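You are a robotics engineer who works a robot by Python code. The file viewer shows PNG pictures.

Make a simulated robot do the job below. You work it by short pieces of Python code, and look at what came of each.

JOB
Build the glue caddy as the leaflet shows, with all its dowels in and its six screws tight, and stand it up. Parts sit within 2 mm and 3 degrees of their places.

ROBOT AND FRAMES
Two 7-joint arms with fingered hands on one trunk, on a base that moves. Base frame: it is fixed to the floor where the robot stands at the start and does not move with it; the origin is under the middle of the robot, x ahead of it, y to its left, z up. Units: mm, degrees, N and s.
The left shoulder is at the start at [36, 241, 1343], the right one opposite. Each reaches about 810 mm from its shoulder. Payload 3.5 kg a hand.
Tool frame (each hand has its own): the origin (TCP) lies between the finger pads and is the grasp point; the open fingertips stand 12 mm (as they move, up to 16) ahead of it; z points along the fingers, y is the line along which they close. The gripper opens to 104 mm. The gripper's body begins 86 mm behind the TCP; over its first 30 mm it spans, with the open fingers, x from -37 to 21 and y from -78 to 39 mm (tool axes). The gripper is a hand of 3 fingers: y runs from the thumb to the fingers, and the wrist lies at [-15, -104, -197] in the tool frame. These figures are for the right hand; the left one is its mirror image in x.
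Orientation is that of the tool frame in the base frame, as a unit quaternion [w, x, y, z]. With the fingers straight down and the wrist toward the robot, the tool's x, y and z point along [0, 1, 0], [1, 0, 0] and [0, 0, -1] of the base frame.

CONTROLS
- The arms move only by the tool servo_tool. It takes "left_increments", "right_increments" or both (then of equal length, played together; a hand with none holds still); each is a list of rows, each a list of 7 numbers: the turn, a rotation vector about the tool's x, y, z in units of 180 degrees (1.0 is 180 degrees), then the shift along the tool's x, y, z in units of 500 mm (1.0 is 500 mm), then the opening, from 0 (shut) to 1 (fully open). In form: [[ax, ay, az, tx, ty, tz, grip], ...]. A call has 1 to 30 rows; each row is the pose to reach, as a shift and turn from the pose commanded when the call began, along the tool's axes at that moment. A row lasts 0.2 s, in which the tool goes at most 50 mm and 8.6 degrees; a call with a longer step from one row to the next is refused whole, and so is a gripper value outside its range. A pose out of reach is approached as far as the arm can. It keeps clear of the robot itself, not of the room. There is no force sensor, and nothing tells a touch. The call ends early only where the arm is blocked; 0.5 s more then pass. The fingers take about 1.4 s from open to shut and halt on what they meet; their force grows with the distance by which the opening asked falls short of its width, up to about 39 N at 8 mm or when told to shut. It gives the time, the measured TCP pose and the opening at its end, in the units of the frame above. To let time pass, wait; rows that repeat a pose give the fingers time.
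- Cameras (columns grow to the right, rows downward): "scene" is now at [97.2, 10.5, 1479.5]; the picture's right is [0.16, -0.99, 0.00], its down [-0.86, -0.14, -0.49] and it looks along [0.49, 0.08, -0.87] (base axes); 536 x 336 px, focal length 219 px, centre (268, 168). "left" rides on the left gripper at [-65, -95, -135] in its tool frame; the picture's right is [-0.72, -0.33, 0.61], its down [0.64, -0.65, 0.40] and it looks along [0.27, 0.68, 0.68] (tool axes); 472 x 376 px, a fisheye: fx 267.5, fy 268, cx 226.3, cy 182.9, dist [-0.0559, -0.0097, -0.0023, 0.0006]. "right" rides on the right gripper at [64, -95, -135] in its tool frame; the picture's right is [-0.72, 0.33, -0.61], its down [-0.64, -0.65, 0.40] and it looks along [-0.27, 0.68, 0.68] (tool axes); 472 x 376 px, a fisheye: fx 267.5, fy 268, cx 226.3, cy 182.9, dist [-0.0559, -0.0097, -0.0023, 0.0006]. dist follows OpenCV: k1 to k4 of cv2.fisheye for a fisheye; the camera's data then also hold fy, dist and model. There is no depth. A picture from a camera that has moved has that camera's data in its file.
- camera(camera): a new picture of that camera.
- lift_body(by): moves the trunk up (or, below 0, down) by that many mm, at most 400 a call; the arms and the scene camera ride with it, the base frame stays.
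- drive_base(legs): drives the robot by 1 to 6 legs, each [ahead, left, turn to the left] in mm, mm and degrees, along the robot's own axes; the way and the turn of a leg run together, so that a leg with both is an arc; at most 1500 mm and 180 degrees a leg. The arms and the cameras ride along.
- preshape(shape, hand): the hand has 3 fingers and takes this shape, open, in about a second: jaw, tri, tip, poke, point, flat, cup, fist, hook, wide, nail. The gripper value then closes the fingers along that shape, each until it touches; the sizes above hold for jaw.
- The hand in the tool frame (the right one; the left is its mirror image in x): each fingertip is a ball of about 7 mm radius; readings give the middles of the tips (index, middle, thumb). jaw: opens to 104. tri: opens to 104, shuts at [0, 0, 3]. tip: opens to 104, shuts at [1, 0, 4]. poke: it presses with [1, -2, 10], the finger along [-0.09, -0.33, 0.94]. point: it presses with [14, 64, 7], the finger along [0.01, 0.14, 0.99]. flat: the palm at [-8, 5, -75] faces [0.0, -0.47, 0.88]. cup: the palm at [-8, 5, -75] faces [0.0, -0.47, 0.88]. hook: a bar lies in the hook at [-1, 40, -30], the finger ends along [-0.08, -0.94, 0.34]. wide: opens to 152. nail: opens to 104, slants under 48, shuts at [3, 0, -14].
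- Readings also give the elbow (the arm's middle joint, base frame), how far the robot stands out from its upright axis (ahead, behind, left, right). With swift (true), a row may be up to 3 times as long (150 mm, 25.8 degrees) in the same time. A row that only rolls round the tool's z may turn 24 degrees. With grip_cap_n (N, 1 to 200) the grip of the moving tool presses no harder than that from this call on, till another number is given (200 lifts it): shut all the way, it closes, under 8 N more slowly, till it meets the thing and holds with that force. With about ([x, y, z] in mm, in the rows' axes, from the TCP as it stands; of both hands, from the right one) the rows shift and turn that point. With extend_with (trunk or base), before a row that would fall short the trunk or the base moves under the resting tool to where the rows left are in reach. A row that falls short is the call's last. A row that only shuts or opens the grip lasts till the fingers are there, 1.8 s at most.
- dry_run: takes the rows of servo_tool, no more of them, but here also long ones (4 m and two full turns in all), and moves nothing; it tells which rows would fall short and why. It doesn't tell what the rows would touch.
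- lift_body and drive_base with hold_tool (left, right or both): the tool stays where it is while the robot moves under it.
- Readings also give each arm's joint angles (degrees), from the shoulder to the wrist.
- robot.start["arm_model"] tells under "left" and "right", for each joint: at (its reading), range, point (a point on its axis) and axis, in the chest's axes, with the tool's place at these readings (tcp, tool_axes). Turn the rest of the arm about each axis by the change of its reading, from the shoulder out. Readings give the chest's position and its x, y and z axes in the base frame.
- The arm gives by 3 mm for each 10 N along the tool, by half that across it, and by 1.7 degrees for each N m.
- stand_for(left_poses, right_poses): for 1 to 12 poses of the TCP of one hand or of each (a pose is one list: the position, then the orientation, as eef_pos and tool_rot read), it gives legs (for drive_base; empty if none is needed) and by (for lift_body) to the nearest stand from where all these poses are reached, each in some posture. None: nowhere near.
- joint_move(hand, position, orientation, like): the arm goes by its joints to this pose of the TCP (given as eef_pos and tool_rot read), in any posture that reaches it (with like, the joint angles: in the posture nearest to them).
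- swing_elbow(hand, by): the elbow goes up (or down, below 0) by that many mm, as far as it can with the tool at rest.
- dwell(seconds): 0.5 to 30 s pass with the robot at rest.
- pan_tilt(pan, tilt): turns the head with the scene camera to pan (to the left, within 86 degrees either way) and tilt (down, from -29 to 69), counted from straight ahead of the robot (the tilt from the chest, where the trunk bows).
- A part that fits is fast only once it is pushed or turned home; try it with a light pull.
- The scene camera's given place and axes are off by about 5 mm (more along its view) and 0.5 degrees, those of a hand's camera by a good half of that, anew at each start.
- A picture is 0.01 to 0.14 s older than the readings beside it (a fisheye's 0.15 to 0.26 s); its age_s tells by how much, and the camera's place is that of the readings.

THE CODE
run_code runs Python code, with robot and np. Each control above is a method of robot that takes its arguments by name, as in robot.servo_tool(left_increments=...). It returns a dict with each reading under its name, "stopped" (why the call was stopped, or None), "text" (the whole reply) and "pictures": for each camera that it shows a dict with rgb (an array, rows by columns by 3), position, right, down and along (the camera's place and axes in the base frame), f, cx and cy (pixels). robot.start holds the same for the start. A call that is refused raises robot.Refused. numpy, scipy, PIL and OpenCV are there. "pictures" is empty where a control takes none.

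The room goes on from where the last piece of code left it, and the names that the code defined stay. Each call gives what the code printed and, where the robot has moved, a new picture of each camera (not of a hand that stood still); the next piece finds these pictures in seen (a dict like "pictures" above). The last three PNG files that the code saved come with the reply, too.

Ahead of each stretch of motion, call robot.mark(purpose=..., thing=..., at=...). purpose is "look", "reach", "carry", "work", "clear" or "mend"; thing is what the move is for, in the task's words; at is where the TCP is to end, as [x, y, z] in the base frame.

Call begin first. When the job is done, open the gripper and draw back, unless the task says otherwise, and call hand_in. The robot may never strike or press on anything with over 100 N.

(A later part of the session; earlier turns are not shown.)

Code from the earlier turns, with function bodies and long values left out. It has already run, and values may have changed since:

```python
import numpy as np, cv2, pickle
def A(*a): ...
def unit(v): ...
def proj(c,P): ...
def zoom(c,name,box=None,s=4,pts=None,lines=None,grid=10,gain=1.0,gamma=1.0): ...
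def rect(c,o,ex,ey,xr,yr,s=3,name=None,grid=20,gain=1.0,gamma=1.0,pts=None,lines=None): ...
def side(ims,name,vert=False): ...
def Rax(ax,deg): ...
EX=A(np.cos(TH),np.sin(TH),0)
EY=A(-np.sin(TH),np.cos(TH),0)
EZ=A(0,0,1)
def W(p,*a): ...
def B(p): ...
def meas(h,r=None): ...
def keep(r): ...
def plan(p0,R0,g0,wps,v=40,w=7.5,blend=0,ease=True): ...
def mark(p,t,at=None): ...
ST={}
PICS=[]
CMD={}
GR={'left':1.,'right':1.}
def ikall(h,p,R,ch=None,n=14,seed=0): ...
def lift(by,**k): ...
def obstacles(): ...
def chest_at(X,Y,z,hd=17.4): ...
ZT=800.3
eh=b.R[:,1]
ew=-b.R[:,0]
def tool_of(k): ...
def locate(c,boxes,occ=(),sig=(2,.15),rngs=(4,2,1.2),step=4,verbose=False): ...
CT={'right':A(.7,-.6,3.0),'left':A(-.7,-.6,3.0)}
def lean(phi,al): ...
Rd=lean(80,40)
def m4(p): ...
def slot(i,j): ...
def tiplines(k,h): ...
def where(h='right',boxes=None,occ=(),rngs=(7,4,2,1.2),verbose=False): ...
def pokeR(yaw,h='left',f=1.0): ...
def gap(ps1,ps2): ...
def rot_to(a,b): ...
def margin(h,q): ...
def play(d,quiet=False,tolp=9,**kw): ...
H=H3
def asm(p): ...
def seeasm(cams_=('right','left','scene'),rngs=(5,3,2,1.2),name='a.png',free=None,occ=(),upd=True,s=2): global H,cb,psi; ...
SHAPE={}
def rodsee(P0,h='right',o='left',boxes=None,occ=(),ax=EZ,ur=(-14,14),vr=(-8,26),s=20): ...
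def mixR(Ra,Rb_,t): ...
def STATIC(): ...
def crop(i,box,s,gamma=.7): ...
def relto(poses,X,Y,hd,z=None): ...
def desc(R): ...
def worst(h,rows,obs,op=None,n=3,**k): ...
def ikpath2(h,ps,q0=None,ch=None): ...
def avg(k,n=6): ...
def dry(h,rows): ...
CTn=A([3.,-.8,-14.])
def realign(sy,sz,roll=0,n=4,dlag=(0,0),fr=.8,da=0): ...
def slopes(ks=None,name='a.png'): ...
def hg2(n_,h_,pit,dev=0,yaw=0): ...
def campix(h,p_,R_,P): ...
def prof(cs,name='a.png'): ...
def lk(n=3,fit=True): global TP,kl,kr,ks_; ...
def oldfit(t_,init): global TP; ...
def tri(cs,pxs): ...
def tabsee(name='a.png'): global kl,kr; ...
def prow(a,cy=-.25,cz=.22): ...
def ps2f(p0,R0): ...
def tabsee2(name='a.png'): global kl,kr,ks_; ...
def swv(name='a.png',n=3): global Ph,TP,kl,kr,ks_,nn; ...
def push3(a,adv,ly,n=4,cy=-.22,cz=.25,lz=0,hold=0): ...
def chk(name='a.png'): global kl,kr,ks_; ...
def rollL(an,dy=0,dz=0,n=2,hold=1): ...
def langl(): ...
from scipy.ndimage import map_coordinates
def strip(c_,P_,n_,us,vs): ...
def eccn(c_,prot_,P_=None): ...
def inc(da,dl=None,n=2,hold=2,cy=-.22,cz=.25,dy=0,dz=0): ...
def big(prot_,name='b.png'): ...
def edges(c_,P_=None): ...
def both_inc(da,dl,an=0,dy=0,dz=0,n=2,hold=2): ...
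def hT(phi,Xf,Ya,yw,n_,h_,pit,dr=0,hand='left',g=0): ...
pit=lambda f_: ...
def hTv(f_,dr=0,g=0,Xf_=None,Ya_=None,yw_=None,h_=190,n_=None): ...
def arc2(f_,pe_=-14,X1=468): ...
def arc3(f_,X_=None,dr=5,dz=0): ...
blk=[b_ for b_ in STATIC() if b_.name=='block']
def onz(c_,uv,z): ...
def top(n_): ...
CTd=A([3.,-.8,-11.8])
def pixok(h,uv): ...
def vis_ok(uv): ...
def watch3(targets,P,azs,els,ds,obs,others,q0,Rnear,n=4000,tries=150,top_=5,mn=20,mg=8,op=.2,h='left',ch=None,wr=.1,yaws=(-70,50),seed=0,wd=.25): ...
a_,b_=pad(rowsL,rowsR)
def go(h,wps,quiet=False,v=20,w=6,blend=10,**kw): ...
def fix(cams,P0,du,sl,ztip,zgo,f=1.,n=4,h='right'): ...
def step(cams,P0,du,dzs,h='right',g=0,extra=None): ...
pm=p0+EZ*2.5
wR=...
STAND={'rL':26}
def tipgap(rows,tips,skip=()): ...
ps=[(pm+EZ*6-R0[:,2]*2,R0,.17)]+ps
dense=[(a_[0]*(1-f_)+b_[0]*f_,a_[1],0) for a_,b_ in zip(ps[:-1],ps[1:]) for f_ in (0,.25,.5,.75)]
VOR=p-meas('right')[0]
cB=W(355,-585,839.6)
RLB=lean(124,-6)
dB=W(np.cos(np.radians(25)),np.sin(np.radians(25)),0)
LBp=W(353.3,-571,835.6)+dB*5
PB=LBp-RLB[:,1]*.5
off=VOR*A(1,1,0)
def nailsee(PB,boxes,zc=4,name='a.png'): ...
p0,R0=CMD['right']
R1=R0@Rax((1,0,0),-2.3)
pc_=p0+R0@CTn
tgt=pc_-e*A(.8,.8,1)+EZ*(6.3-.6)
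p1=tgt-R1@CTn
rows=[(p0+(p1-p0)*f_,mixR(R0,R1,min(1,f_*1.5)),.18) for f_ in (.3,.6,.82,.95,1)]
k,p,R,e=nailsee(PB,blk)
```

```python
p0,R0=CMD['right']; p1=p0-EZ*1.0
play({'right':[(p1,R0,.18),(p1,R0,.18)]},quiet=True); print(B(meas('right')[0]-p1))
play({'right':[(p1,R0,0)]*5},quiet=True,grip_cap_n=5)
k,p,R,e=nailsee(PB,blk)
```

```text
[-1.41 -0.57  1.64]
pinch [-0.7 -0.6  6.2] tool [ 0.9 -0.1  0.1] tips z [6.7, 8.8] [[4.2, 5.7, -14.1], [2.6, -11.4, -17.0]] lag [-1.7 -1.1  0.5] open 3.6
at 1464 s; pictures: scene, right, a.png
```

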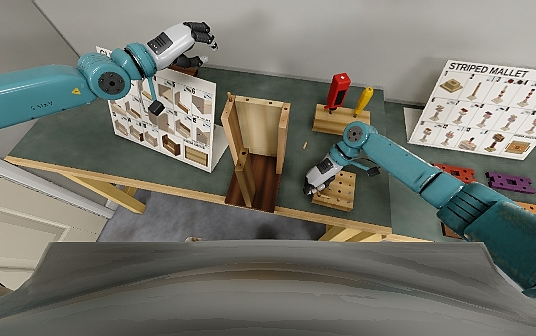

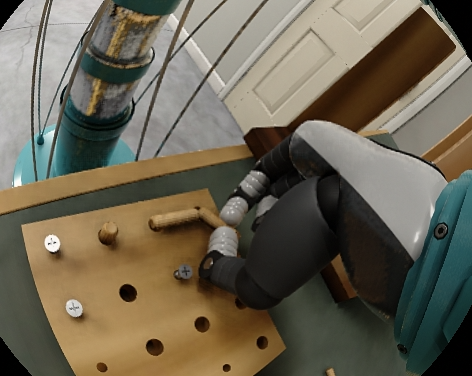

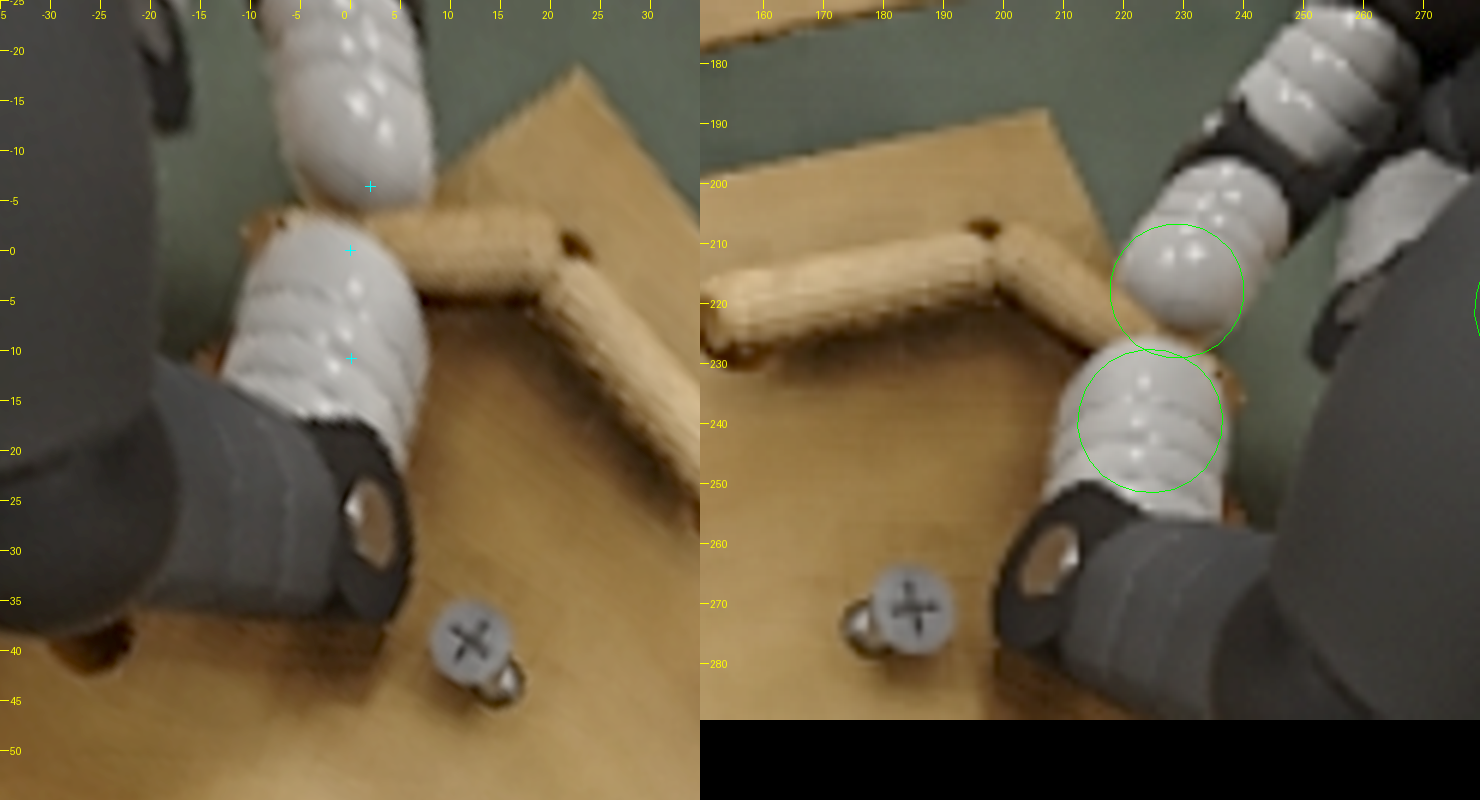

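```python
p0,R0=CMD['right']; inw=-unit(R0[:,1]*A(1,1,0))
mark('carry','dowel',p0+EZ*20)
play({'right':[(p0+EZ*3,R0,0),(p0+EZ*9,R0,0),(p0+EZ*14+inw*5,R0,0),(p0+EZ*16+inw*8,R0,0)]},quiet=True)
k,p,R=where('right',blk); k=avg(k,2); print(ST['r']['right_opening'],ST['r']['right_fingertips'])
def heldT(k,name='a.png',z=-11.8):
    p,R=tool_of(k); a_=rect(k,p+R@A(0,0,z),R[:,0],-R[:,1],(-20,35),(-20,25),16,grid=5,gamma=.7,pts=[p+R@A(t_[0],t_[1],z) for t_ in A(ST['r']['right_fingertips'])[[0,2]]]+[p+R@A(0,0,z)])
    side([a_,zoom(k,None,(170,180,270,280),7,gamma=.7)],name)
heldT(k)
```

```text
3.2 [[4.2, 5.7, -14.1], [-8.5, -3.0, -56.6], [2.6, -11.4, -17.0]]
at 1465 s; pictures: scene, right, a.png
```

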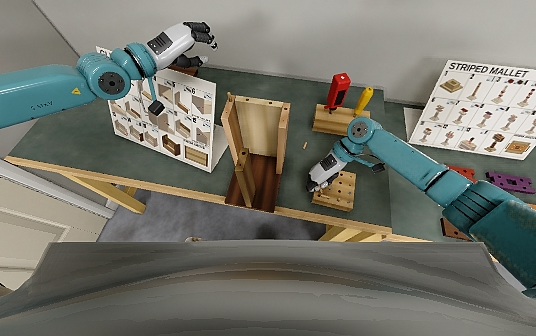

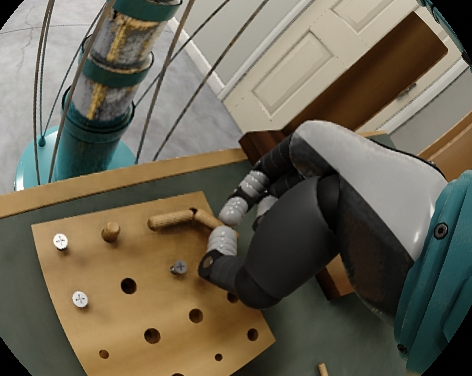

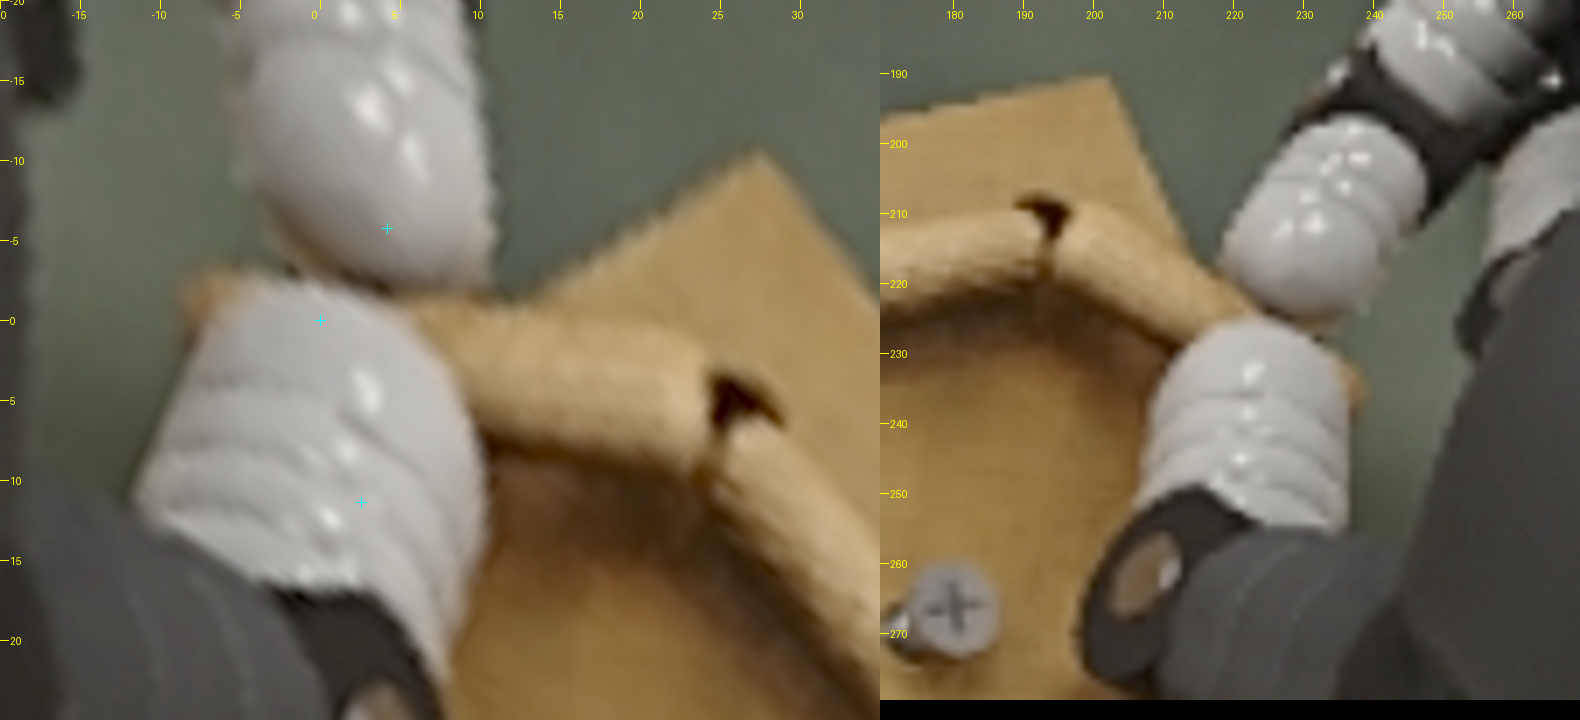

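```python
dd=unit(A(.99,-.04,.14)); ROD=(A(3,-2,-12.)+dd*20,-dd)
def upR(phi): R_=lean(phi,82); return rot_to(R_@ROD[1],EZ)@R_
P0=top('bR'); VOR=p-meas('right')[0]; pr,Rr=CMD['right']
obsF=[o_ for o_ in obstacles()]+asm(H)+[m4(H)[0]]
for phi in (115,122,130):
    Ri=upR(phi); pe=P0+EZ*14-Ri@ROD[0]-VOR*.5
    wR=[(pr+EZ*25+EX*5,Rr,0),(W(440,-545,1000),mixR(Rr,Ri,.35),0),(W(468,-505,1105),mixR(Rr,Ri,.75),0),(pe+EZ*16-EY*25,Ri,0),(pe,Ri,0)]
    ps=plan(pr,Rr,0,wR,blend=25,v=26,w=6); rr=ikpath2('right',ps)
    print(phi,desc(Ri),len(ps),worst('right',ps[2:],obsF,op=.3),dry('right',ps),gap([CMD['left']+(.2,)],ps),rr[-1][0].round(),min(round(margin('right',r_[0])) for r_ in rr))
```

```text
115 y az 115 el 2 | z az 25 tilt 82 20 (np.float64(0.1), 22, [(10, 'palm', 'railR'), (22, 'thumb', 'bottom'), (23, 'thumb', 'railR')]) ok (131, 19, 'fing', 'fing') [ 36.  33. -60. 111.   6. -16. -44.] 22
122 y az 122 el 2 | z az 32 tilt 82 20 (np.float64(0.1), 26, [(11, 'palm', 'railR'), (22, 'thumb', 'bottom'), (23, 'thumb', 'railR')]) ok (135, 19, 'fing', 'fing') [ 45.  38. -69. 108.  15.  -7. -46.] 26
130 y az 130 el 2 | z az 40 tilt 82 20 (np.float64(0.1), 31, [(13, 'palm', 'railR'), (22, 'thumb', 'bottom'), (23, 'thumb', 'railR')]) ok (140, 19, 'fing', 'fing') [  28.   27.  -40.  103.   89.  -30. -133.] 31
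at 1465 s; pictures: scene
```

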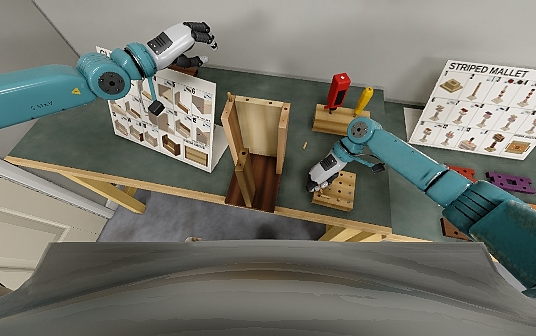

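```python
Ri=upR(113); pe=P0+EZ*14-Ri@ROD[0]-VOR*.5
wR=[(pr+EZ*25+EX*5,Rr,0),(W(440,-545,1000),mixR(Rr,Ri,.35),0),(W(468,-505,1108),mixR(Rr,Ri,.75),0),(pe+EZ*16-EY*25,Ri,0),(pe,Ri,0)]
ps=plan(pr,Rr,0,wR,blend=25,v=24,w=5.5); assert dry('right',ps)=='ok'
mark('carry','dowel',pe)
play({'right':ps})
cams=seeasm(name=None,free=dict(AX=3,AY=3,Aa=2)); P0=top('bR')
k,cl,tip,d=rodsee(P0,vr=(-8,50),s=14); crop(cl,(330,0,472,230),4,.8).save('a.png')
```

```text
right bench [ 481.18 -396.75 1102.3 ] off [-0.83 -0.09 -1.81] ang [ 0.15 -0.23 -0.1 ] open 2.5 q [20.5, 22.0, -40.8, 111.8, 33.3, -24.0, -86.7] elbow [ 194. -793. 1072.]
t 1469.9 robot bench [ -12.77 -490.84] head 28.5 chest z 1340.2 stopped None
AX=375.23(0.60) AY=-371.96(0.48) Aa=-0.28(0.11)
resid [(1986, 130, 0.15), (1987, 143, 0.21), (1988, 309, 0.14)]
pred tip [-0.36 -2.01 15.17] dir [ 0.01 -0.01  1.  ] vis-cmd [ 0.12 -1.28  0.82] open 2.5 [[4.1, 5.5, -13.6], [2.6, -11.4, -17.0]]
right u [-0.85 -0.52  0.  ] cam [  82.79 -135.47  -12.65]
left u [ 0.86 -0.52  0.  ] cam [119.48 197.45  82.52]
at 1470 s; pictures: scene, right, b.png, a.png
```

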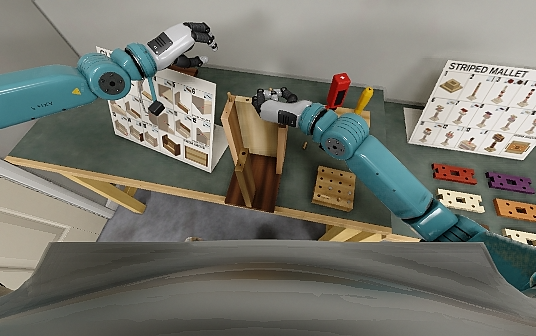

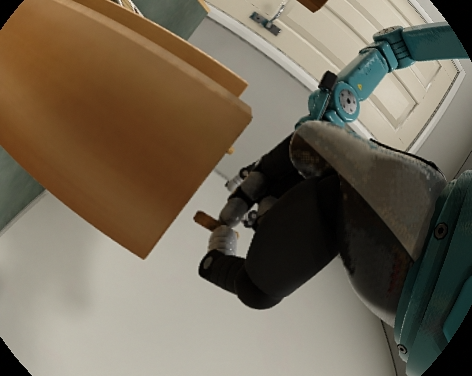

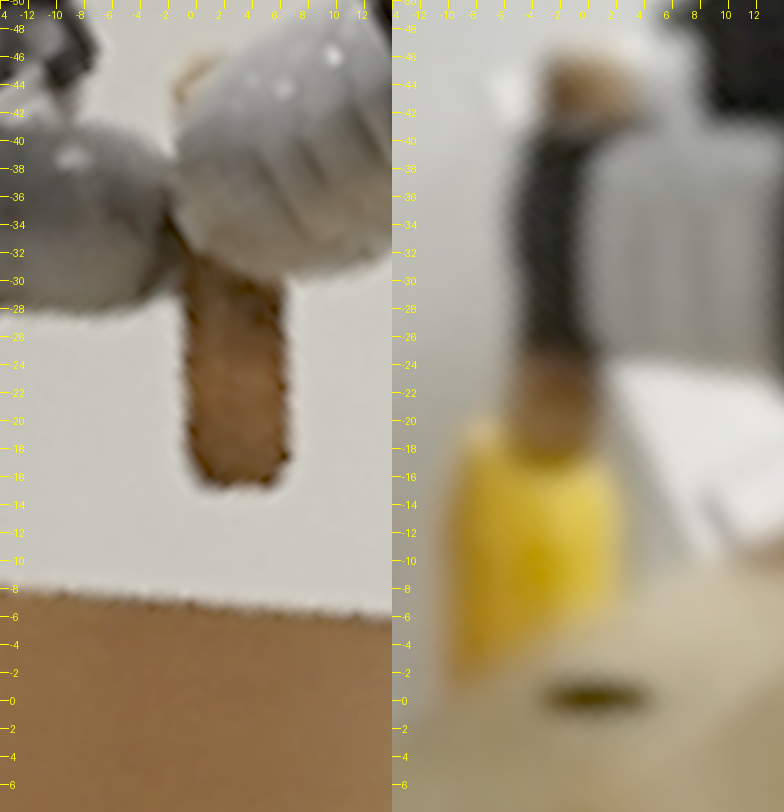

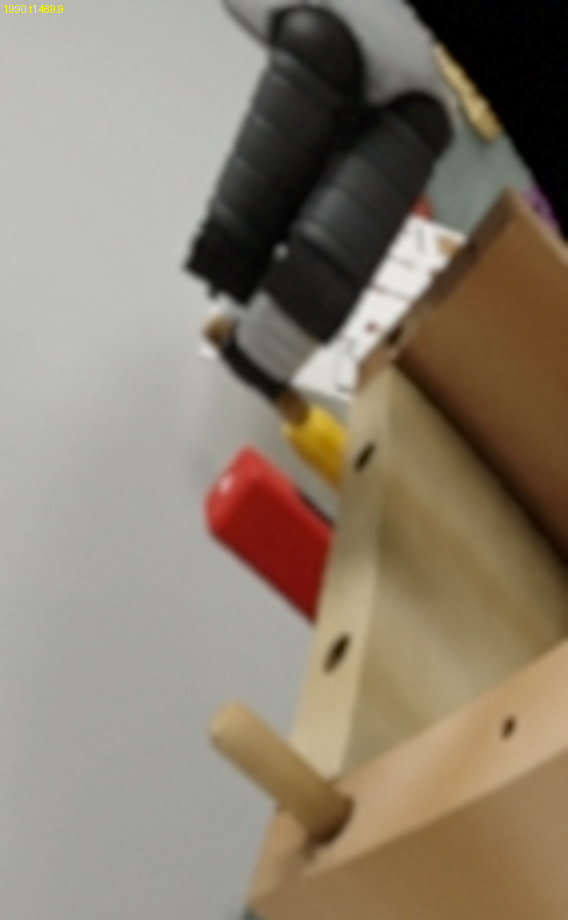

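```python
def blob(c_,P,r=7.5):
    us=np.arange(-r,r+.01,.25); U,Vv=np.meshgrid(us,us); pts=P+U.reshape(-1,1)*eh+Vv.reshape(-1,1)*ew
    uv=proj(c_,pts); 
    if uv[:,0].min()<3 or uv[:,0].max()>c_['rgb'].shape[1]-3 or uv[:,1].min()<3 or uv[:,1].max()>c_['rgb'].shape[0]-3: return None
    g=map_coordinates(c_['rgb'][...,0].astype(float),[uv[:,1],uv[:,0]],order=3).reshape(U.shape); rr_=np.hypot(U,Vv)
    bg=np.median(g[(rr_>6)&(rr_<7.5)]); w=np.clip((bg*.72-g)/bg,0,.3)*(rr_<7)
    if w.sum()<20: return None
    return A((w*U).sum()/w.sum(),(w*Vv).sum()/w.sum())
seen_=set()
for i in range(1953,len(PICS)):
    c_=PICS[i]; key=(c_['name'],round(c_['t']))
    if key in seen_ or c_['name']=='scene' or np.linalg.norm(c_['position']-top('bR'))>300 or c_['position'][2]<1110: continue
    seen_.add(key); c2=locate(c_,[b_ for b_ in STATIC() if b_.name not in ('block','rack')],sig=(2.5,.3),rngs=(7,4,2,1.2))
    print(i,key,{n_:(None if (b_:=blob(c2,top(n_))) is None else b_.round(1).tolist()) for n_ in ('bL','bR','rR','rL')})
```

```text
1955 ('right', 1446) {'bL': [0.6, 0.8], 'bR': [0.4, 0.6], 'rR': None, 'rL': [0.8, 0.6]}
1956 ('left', 1446) {'bL': [0.4, -0.1], 'bR': [0.6, -0.7], 'rR': [1.0, -0.5], 'rL': [0.4, 0.3]}
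1960 ('right', 1447) {'bL': [0.6, 1.0], 'bR': None, 'rR': None, 'rL': [-0.6, 1.0]}
1961 ('left', 1447) {'bL': [0.5, -0.0], 'bR': [0.6, -0.6], 'rR': [0.9, -0.1], 'rL': [0.1, -0.1]}
1962 ('right', 1448) {'bL': [0.8, 1.0], 'bR': None, 'rR': None, 'rL': [-0.5, 1.3]}
1963 ('left', 1448) {'bL': [0.5, 0.0], 'bR': [0.4, -0.8], 'rR': [0.7, -0.2], 'rL': [0.7, 0.5]}
1964 ('right', 1449) {'bL': [0.9, 1.2], 'bR': None, 'rR': None, 'rL': [-0.1, 1.3]}
1965 ('left', 1449) {'bL': [-0.0, -0.2], 'bR': [0.5, -1.0], 'rR': [0.8, -0.2], 'rL': [1.3, 0.4]}
1966 ('right', 1450) {'bL': [1.0, 1.0], 'bR': None, 'rR': None, 'rL': [0.1, 1.1]}
1967 ('left', 1450) {'bL': [0.1, -0.9], 'bR': [0.4, -0.9], 'rR': [0.7, -0.2], 'rL': [1.9, 0.2]}
1968 ('right', 1452) {'bL': [1.1, 1.1], 'bR': None, 'rR': None, 'rL': [-0.2, 1.0]}
1969 ('left', 1452) {'bL': None, 'bR': [-2.8, -0.1], 'rR': [0.6, -0.3], 'rL': [2.0, 0.6]}
1987 ('left', 1470) {'bL': [0.5, -0.5], 'bR': [0.0, -0.4], 'rR': [0.5, -0.9], 'rL': [-1.4, 0.7]}
at 1470 s; pictures: none, as the robot has not moved
```

```python
rows=fix((k,cl),P0,(3.4,-3.2),(-.03,.10),15.5,3.5); assert dry('right',rows)=='ok'
play({'right':rows},quiet=True)
k,cl,tip,d=rodsee(P0,vr=(-8,40),s=16); crop(cl,(350,0,472,170),5,.8).save('a.png')
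```

```text
err [-3.9 -0.2  0. ] slope [ 0.08 -0.07  0.  ] move [  2.7   1.5 -13.9]
pred tip [ 4.4  -1.53  3.7 ] dir [-0.07  0.06  1.  ] vis-cmd [ 0.51 -1.04  1.85] open 2.5 [[4.1, 5.5, -13.6], [2.6, -11.4, -17.0]]
right u [-0.83 -0.55  0.  ] cam [  89.73 -135.91   -8.87]
left u [ 0.86 -0.52  0.  ] cam [119.61 197.32  82.49]
at 1471 s; pictures: scene, right, b.png, a.png
```

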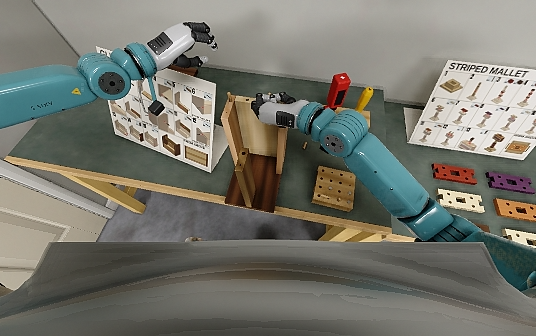

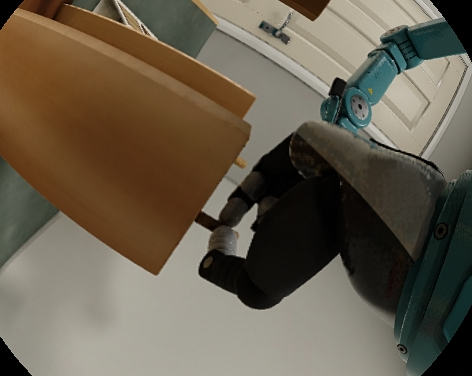

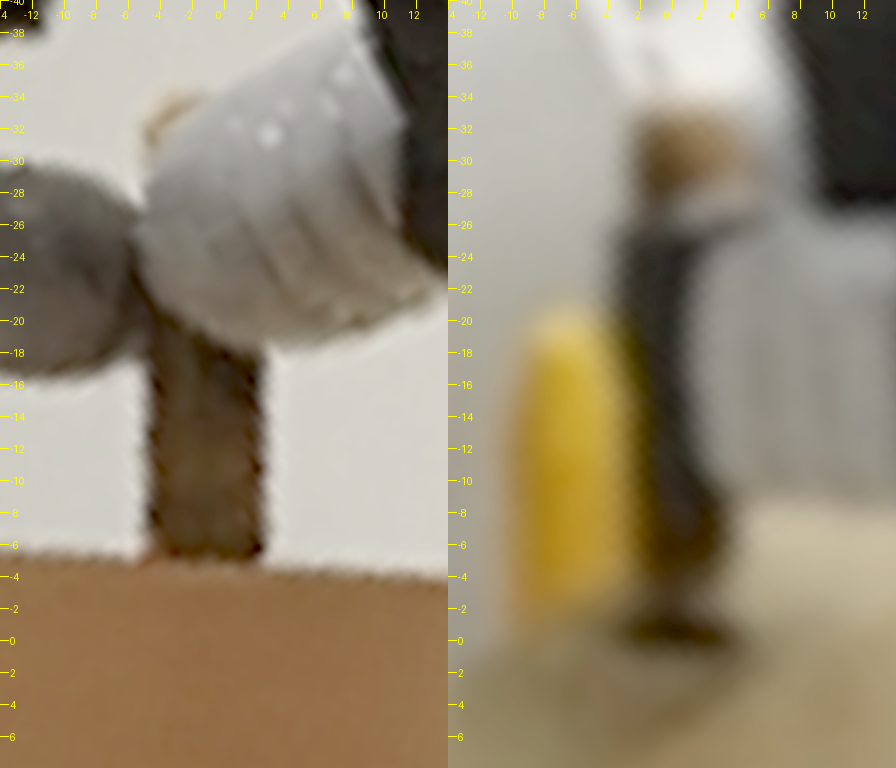

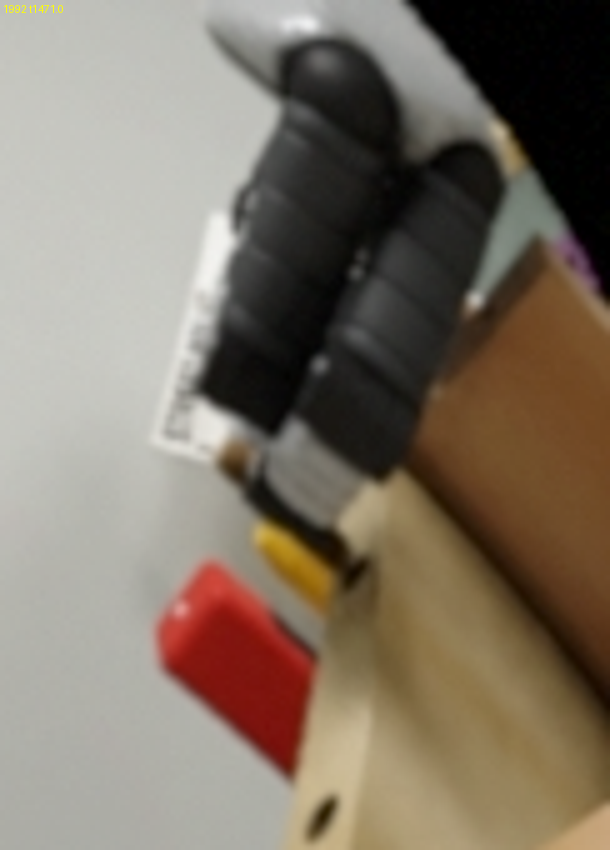

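```python
step((k,cl),P0,(-.65,0),(1.2,3.0))
k,cl,tip,d=rodsee(P0,vr=(-8,40),s=16)
```

```text
asked [-0.4 -0.6 -0. ] moved [-3.7 -1.5 -5.3] lag [-1.4 -1.3 -2.4]
pred tip [ 3.03 -1.47  0.5 ] dir [-0.07  0.06  0.99] vis-cmd [-0.51 -0.33  1.62] open 2.5 [[4.1, 5.5, -13.6], [2.6, -11.4, -17.0]]
right u [-0.84 -0.55  0.  ] cam [  88.36 -135.89  -11.7 ]
left u [ 0.86 -0.52  0.  ] cam [119.23 197.06  82.41]
at 1472 s; pictures: scene, right, b.png
```

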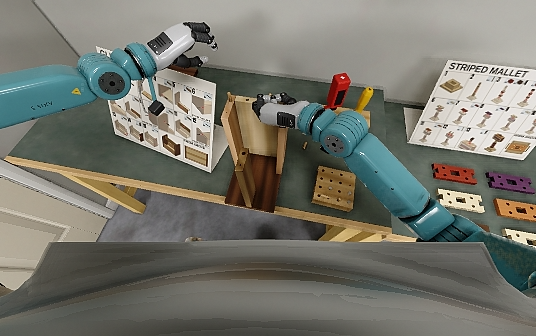

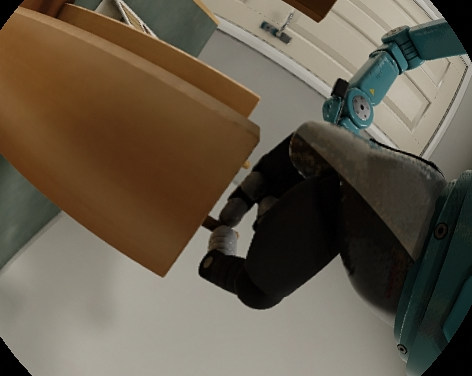

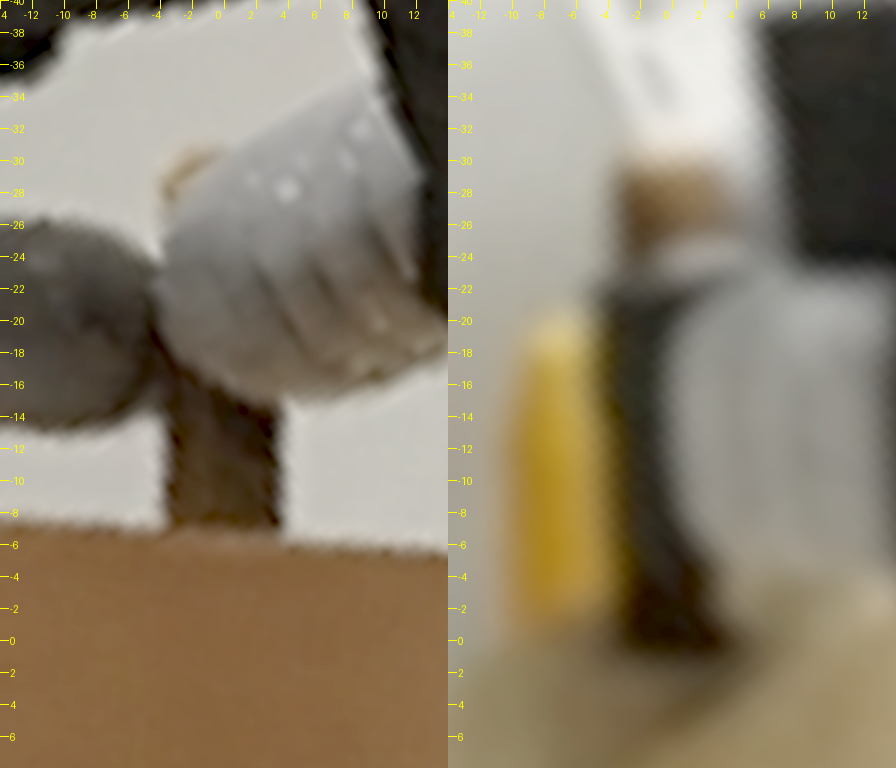

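```python
mark('work','dowel',CMD['right'][0]-EZ*6)
step((k,cl),P0,(.35,-.8),(.3,1.6,3.2))
k,cl,tip,d=rodsee(P0,vr=(-8,40),s=16)
```

```text
asked [ 0.7 -0.4 -0. ] moved [ 2.2 -0.5 -1.1] lag [ 0.1 -1.4 -0.3]
pred tip [ 3.21 -2.5  -2.47] dir [-0.07  0.06  1.  ] vis-cmd [-0.99 -0.98  1.89] open 2.4 [[4.1, 5.5, -13.6], [1.8, -10.8, -16.0]]
right u [-0.84 -0.54  0.  ] cam [  88.65 -136.82  -14.95]
left u [ 0.86 -0.52  0.  ] cam [119.27 196.98  82.41]
at 1473 s; pictures: scene, b.png
```

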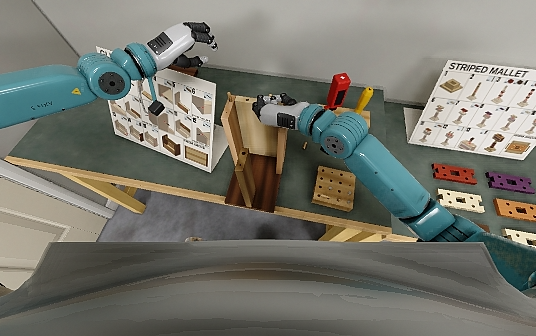

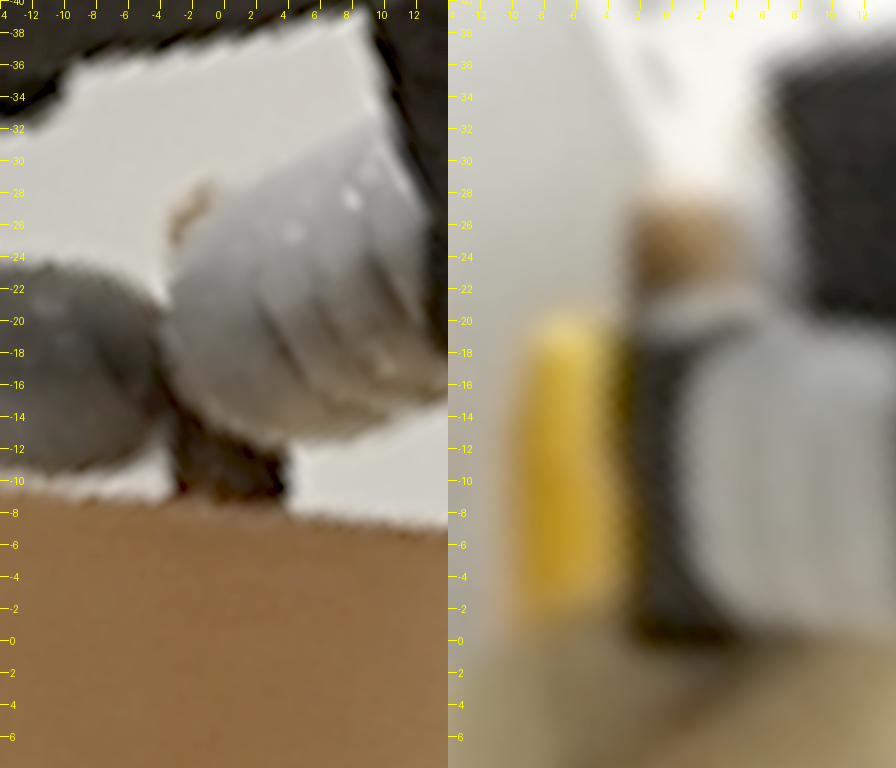

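```python
step((k,cl),P0,(.3,.3),(2,4))
k,cl,tip,d=rodsee(P0,vr=(-8,40),s=16); crop(cl,(350,0,472,170),5,.8).save('a.png')
```

```text
asked [-0.   0.6 -0. ] moved [ 0.3 -1.  -3.1] lag [ 0.4 -2.9  0.6]
pred tip [ 3.76 -2.39 -4.77] dir [-0.07  0.06  1.  ] vis-cmd [-0.41 -1.45  3.6 ] open 2.2 [[3.9, 6.6, -13.1], [1.8, -10.8, -16.0]]
right u [-0.84 -0.55  0.  ] cam [  89.22 -136.68  -17.47]
left u [ 0.86 -0.52  0.  ] cam [119.39 197.05  82.29]
at 1473 s; pictures: scene, right, b.png, a.png
```

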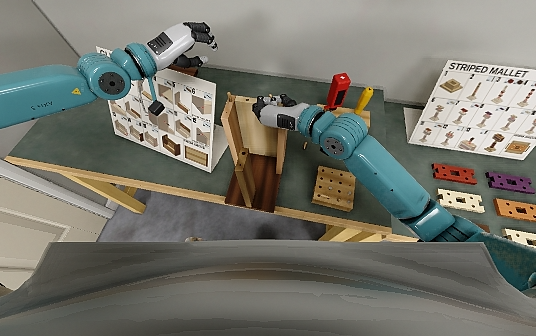

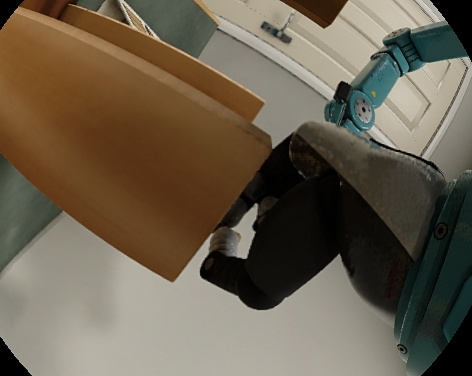

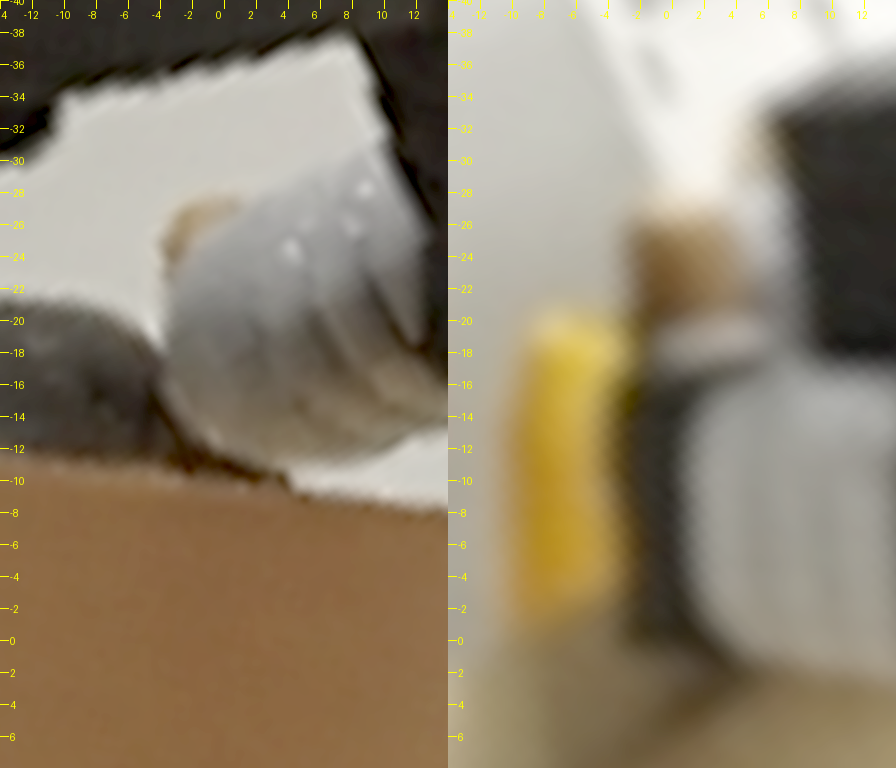

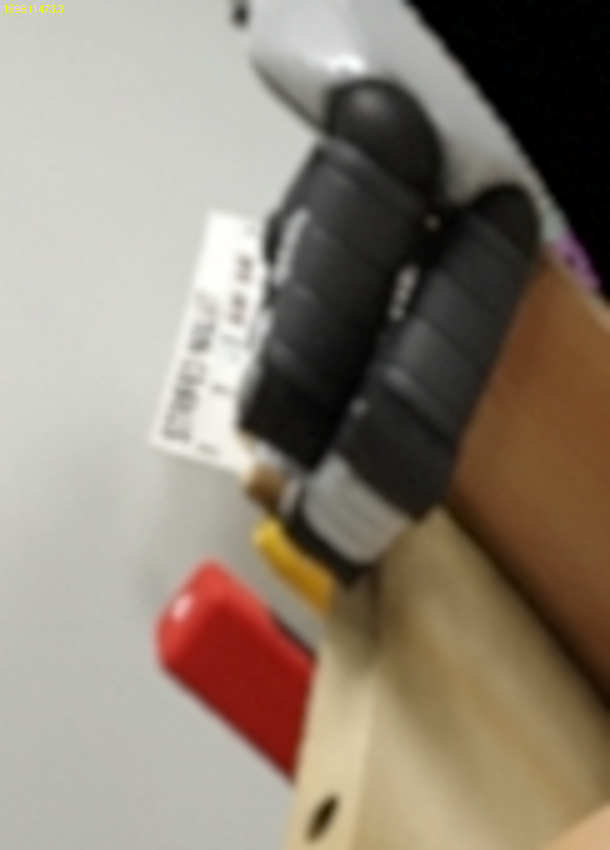

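```python
p0,R0=CMD['right']; pm=p0+EZ*1.5
mark('clear','dowel',pm+EZ*40)
play({'right':[(pm,R0,.1),(pm,R0,.18),(pm+EZ*1,R0,.2),(pm+EZ*5-R0[:,2]*4,R0,.2),(pm+EZ*12-R0[:,2]*14,R0,.2)]},quiet=True)
k,cl,tip,d=rodsee(P0,vr=(-8,40),s=14); STAND['bR']=27
```

```text
pred tip [16.45 -6.47  7.66] dir [-0.07  0.06  1.  ] vis-cmd [-0.26 -0.14 -0.78] open 21.4 [[3.3, 16.9, -14.0], [1.9, -18.9, -15.0]]
right u [-0.81 -0.59  0.  ] cam [ 101.83 -140.83   -4.8 ]
left u [ 0.86 -0.52  0.  ] cam [119.35 197.04  82.44]
at 1475 s; pictures: scene, right, b.png
```

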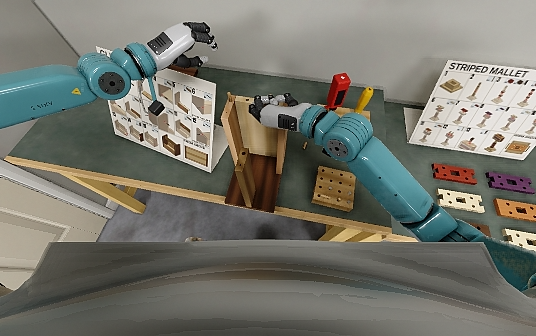

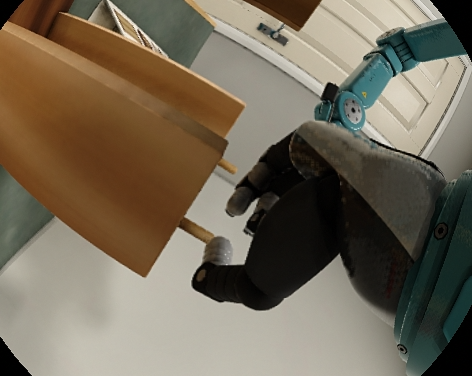

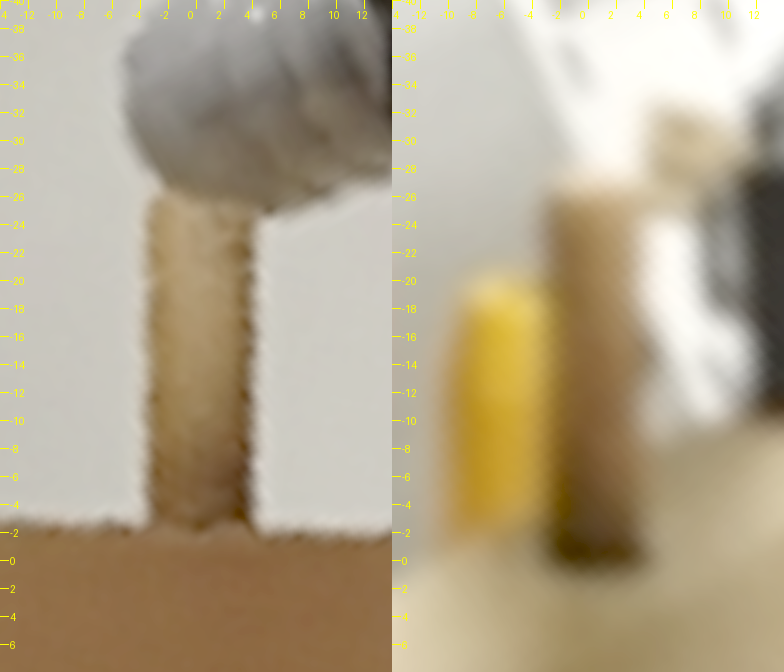

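```python
RLC=lean(75.5,-6)@Rax((1,0,0),-2.3); dC=W(np.cos(np.radians(-14.5)),np.sin(np.radians(-14.5)),0); PC=W(541,-516.5,ZT)+dC*4.5
pr,Rr=CMD['right']; pH=PC+EZ*36-RLC@CTn
obsF=[o_ for o_ in obstacles()]+asm(H)+[m4(H)[0]]
wR=[(pr+EZ*16-Rr[:,2]*20-EY*14,Rr,.2),(W(470,-520,1110),mixR(Rr,RLC,.25),.2),(W(520,-545,1000),mixR(Rr,RLC,.75),.2),(pH+EZ*50-EY*8,RLC,.19),(pH,RLC,.18)]
ps=plan(pr,Rr,.2,wR,blend=22,v=30,w=6.5); rr=ikpath2('right',ps); w_=worst('right',ps[1:],obsF,op=.45,n=5); d1=dry('right',ps+[(pH-EZ*31,RLC,0)])
print(len(ps),w_,d1,rr[-1][0].round(),min(round(margin('right',r_[0])) for r_ in rr),tipgap(ps,[(3,17,-14),(2,-19,-15),(3,40,-20),(3,-45,-20)]))
```

```text
20 (np.float64(9.5), 1, [(26, 'fing', 'railR'), (29, 'wrist', 'red'), (32, 'palm', 'red'), (32, 'thumb', 'table'), (38, 'fore', 'red')]) ('19, 20, 21 ', 'the arm is stretched') [ 57.   1. -39.   4.  86. -53. -90.] 2 22.5
at 1475 s; pictures: scene
```

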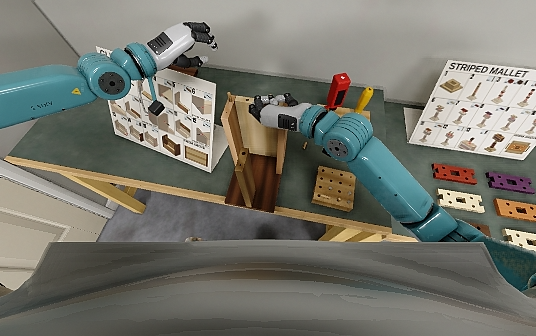

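```python
for dz in (0,-40,-70):
    ch=chest_at(-12.8,-490.8,1340+dz,28.5); out=[]
    for al in (-6,-2,2):
        R_=lean(75.5,al)@Rax((1,0,0),-2.3); ps_=[(PC+EZ*z-R_@CTn,R_,0) for z in (60,5)]
        out.append(('LC',al,dry('right',relto(ps_,-12.8,-490.8,28.5,1340+dz)),round(ikpath2('right',ps_,q0=rr[-6][0],ch=ch)[-1][0][3])))
    for al in (-6,0):
        R_=lean(4,al)@Rax((1,0,0),-2.3); s_=ikall('right',W(340,-598,841)-R_@CTn,R_,ch,n=2); out.append(('LA',al,round(s_[0][0]) if s_ else None,s_[0][1].round() if s_ else None))
    for nm,p_,R_ in (('rR',top('rR')+EZ*15,lean(113,82)),('hd',top('hd')+EZ*15,lean(160,84)),('bL',top('bL')+EZ*20,Rd),('khd',top('hd')+EZ*15,pokeR(75,'right')),('krL',top('rL')+EZ*15,pokeR(75,'right'))):
        s_=ikall('right',p_,R_,ch,n=2); out.append((nm,round(s_[0][0]) if s_ else None))
    print(dz,out)
```

```text
0 [('LC', -6, ('2 ', 'the arm is stretched'), 22), ('LC', -2, ('2 ', 'the arm is stretched'), 6), ('LC', 2, ('2 ', 'the arm is stretched'), 17), ('LA', -6, 14, array([-22.,  -9.,  -2., 112.,  -7., -48.,   6.])), ('LA', 0, 12, array([-22., -11.,  -4., 112., -17., -49.,   9.])), ('rR', 26), ('hd', 19), ('bL', 27), ('khd', 19), ('krL', 26)]
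-40 [('LC', -6, ('2 ', 'the arm is stretched'), 22), ('LC', -2, 'ok', 35), ('LC', 2, 'ok', 44), ('LA', -6, 17, array([-23.,  -6.,  -5., 122.,  -9., -56.,  10.])), ('LA', 0, 16, array([-23.,  -7.,  -9., 122., -18., -58.,  13.])), ('rR', 19), ('hd', 22), ('bL', 28), ('khd', 14), ('krL', 27)]
-70 [('LC', -6, 'ok', 45), ('LC', -2, 'ok', 52), ('LC', 2, 'ok', 57), ('LA', -6, 15, array([-23.,  -4.,  -8., 129., -10., -62.,  13.])), ('LA', 0, 15, array([-22.,  -4., -12., 129., -19., -64.,  15.])), ('rR', 14), ('hd', 21), ('bL', 28), ('khd', 11), ('krL', 28)]
at 1475 s; pictures: scene
```

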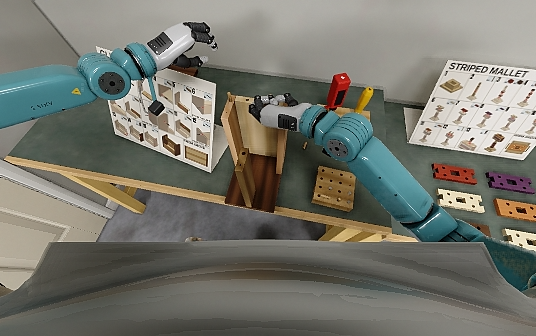

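```python
RLC=lean(75.5,-2)@Rax((1,0,0),-2.3); pH=PC+EZ*84-RLC@CTn
wR=[(pr+EZ*16-Rr[:,2]*20-EY*14,Rr,.2),(W(470,-520,1110),mixR(Rr,RLC,.25),.2),(W(522,-540,1005),mixR(Rr,RLC,.75),.2),(pH,RLC,.18)]
ps=plan(pr,Rr,.2,wR,blend=22,v=30,w=6.5); w_=worst('right',ps[1:],obsF,op=.45,n=4); d1=dry('right',ps); print(len(ps),w_,d1); assert d1=='ok' and w_[2][0][0]>15
mark('reach','dowel',PC+EZ*6-RLC@CTn)
play({'right':ps})
lift(-48,hold_tool='left')
k,p,R=where('right'); k=avg(k,3); VOR=p-meas('right')[0]; print(VOR,B(p+R@CTn),desc(R))
rect(k,W(540,-516,ZT+4),-EY,EX,(-30,30),(-30,30),14,grid=5,gamma=.7,name='a.png',pts=[PC+EZ*4])
```

```text
18 (np.float64(0.1), 16, [(23, 'fing', 'railR'), (38, 'thumb', 'railR'), (39, 'palm', 'red'), (40, 'fing', 'bottom')]) ok
right bench [ 546.7  -517.36  868.8 ] off [-1.42 -0.42 -1.45] ang [ 0.15 -0.04  0.  ] open 20.8 q [42.5, 11.4, -27.9, 47.7, 62.1, -62.0, -63.4] elbow [ 284. -726. 1125.]
t 1479.5 robot bench [ -12.77 -490.84] head 28.5 chest z 1339.6 stopped None
left bench [ 525.78 -241.69 1148.4 ] off [0. 0. 0.] ang [0. 0. 0.] open 19.6 q [86.3, 58.5, -96.5, 105.6, -70.7, -7.0, 138.8] elbow [ 118.   25. 1264.]
right bench [ 547.3  -518.81  822.3 ] off [0. 0. 0.] ang [0. 0. 0.] open 20.8 q [40.8, 9.9, -21.8, 51.4, 56.4, -64.9, -63.3] elbow [ 281. -723. 1067.]
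t 1480.9 robot bench [ -12.86 -490.81] head 28.5 chest z 1293.1 stopped None
[ 0.38  2.91 -2.3 ] [ 545.73 -516.86  834.05] y az 75 el 2 | z az 113 tilt 3
at 1481 s; pictures: scene, right, a.png
```

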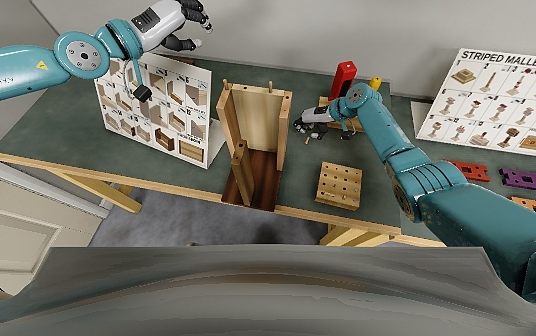

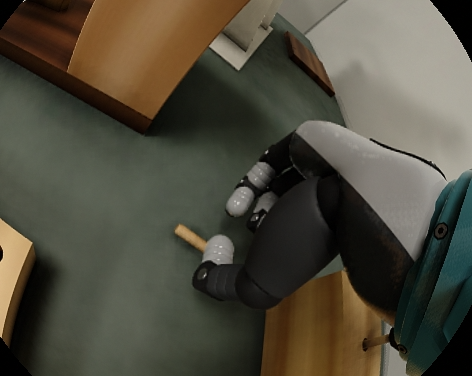

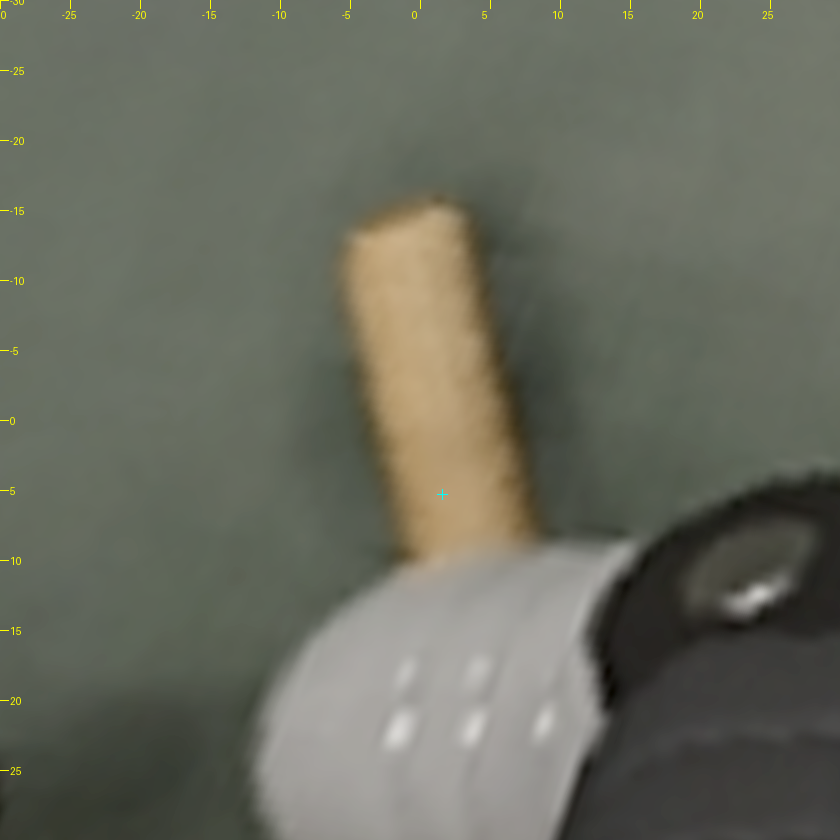

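```python
PC=W(544.7,-518.8,ZT); RLC=lean(76.5,-2)@Rax((1,0,0),-2.3); PB=PC+RLC[:,1]*.3*A(1,1,0)
p0,R0=CMD['right']; e=p+R@CTn-PB; p1=p0+R0@CTn-e+EZ*10-RLC@CTn
rows=[(p0+(p1-p0)*f_,RLC,.18) for f_ in (.3,.62,.86,1)]; assert dry('right',rows+[(p1-EZ*6,RLC,0)])=='ok'
play({'right':rows},quiet=True)
k,p,R,e=nailsee(PB,None)
```

```text
pinch [ 0.2  0.9 14.8] tool [0.  0.9 0. ] tips z [15.6, 15.0] [[3.3, 16.9, -14.0], [1.9, -18.9, -15.0]] lag [ 0.6  0.6 -0.1] open 20.8
at 1482 s; pictures: scene, right, a.png
```

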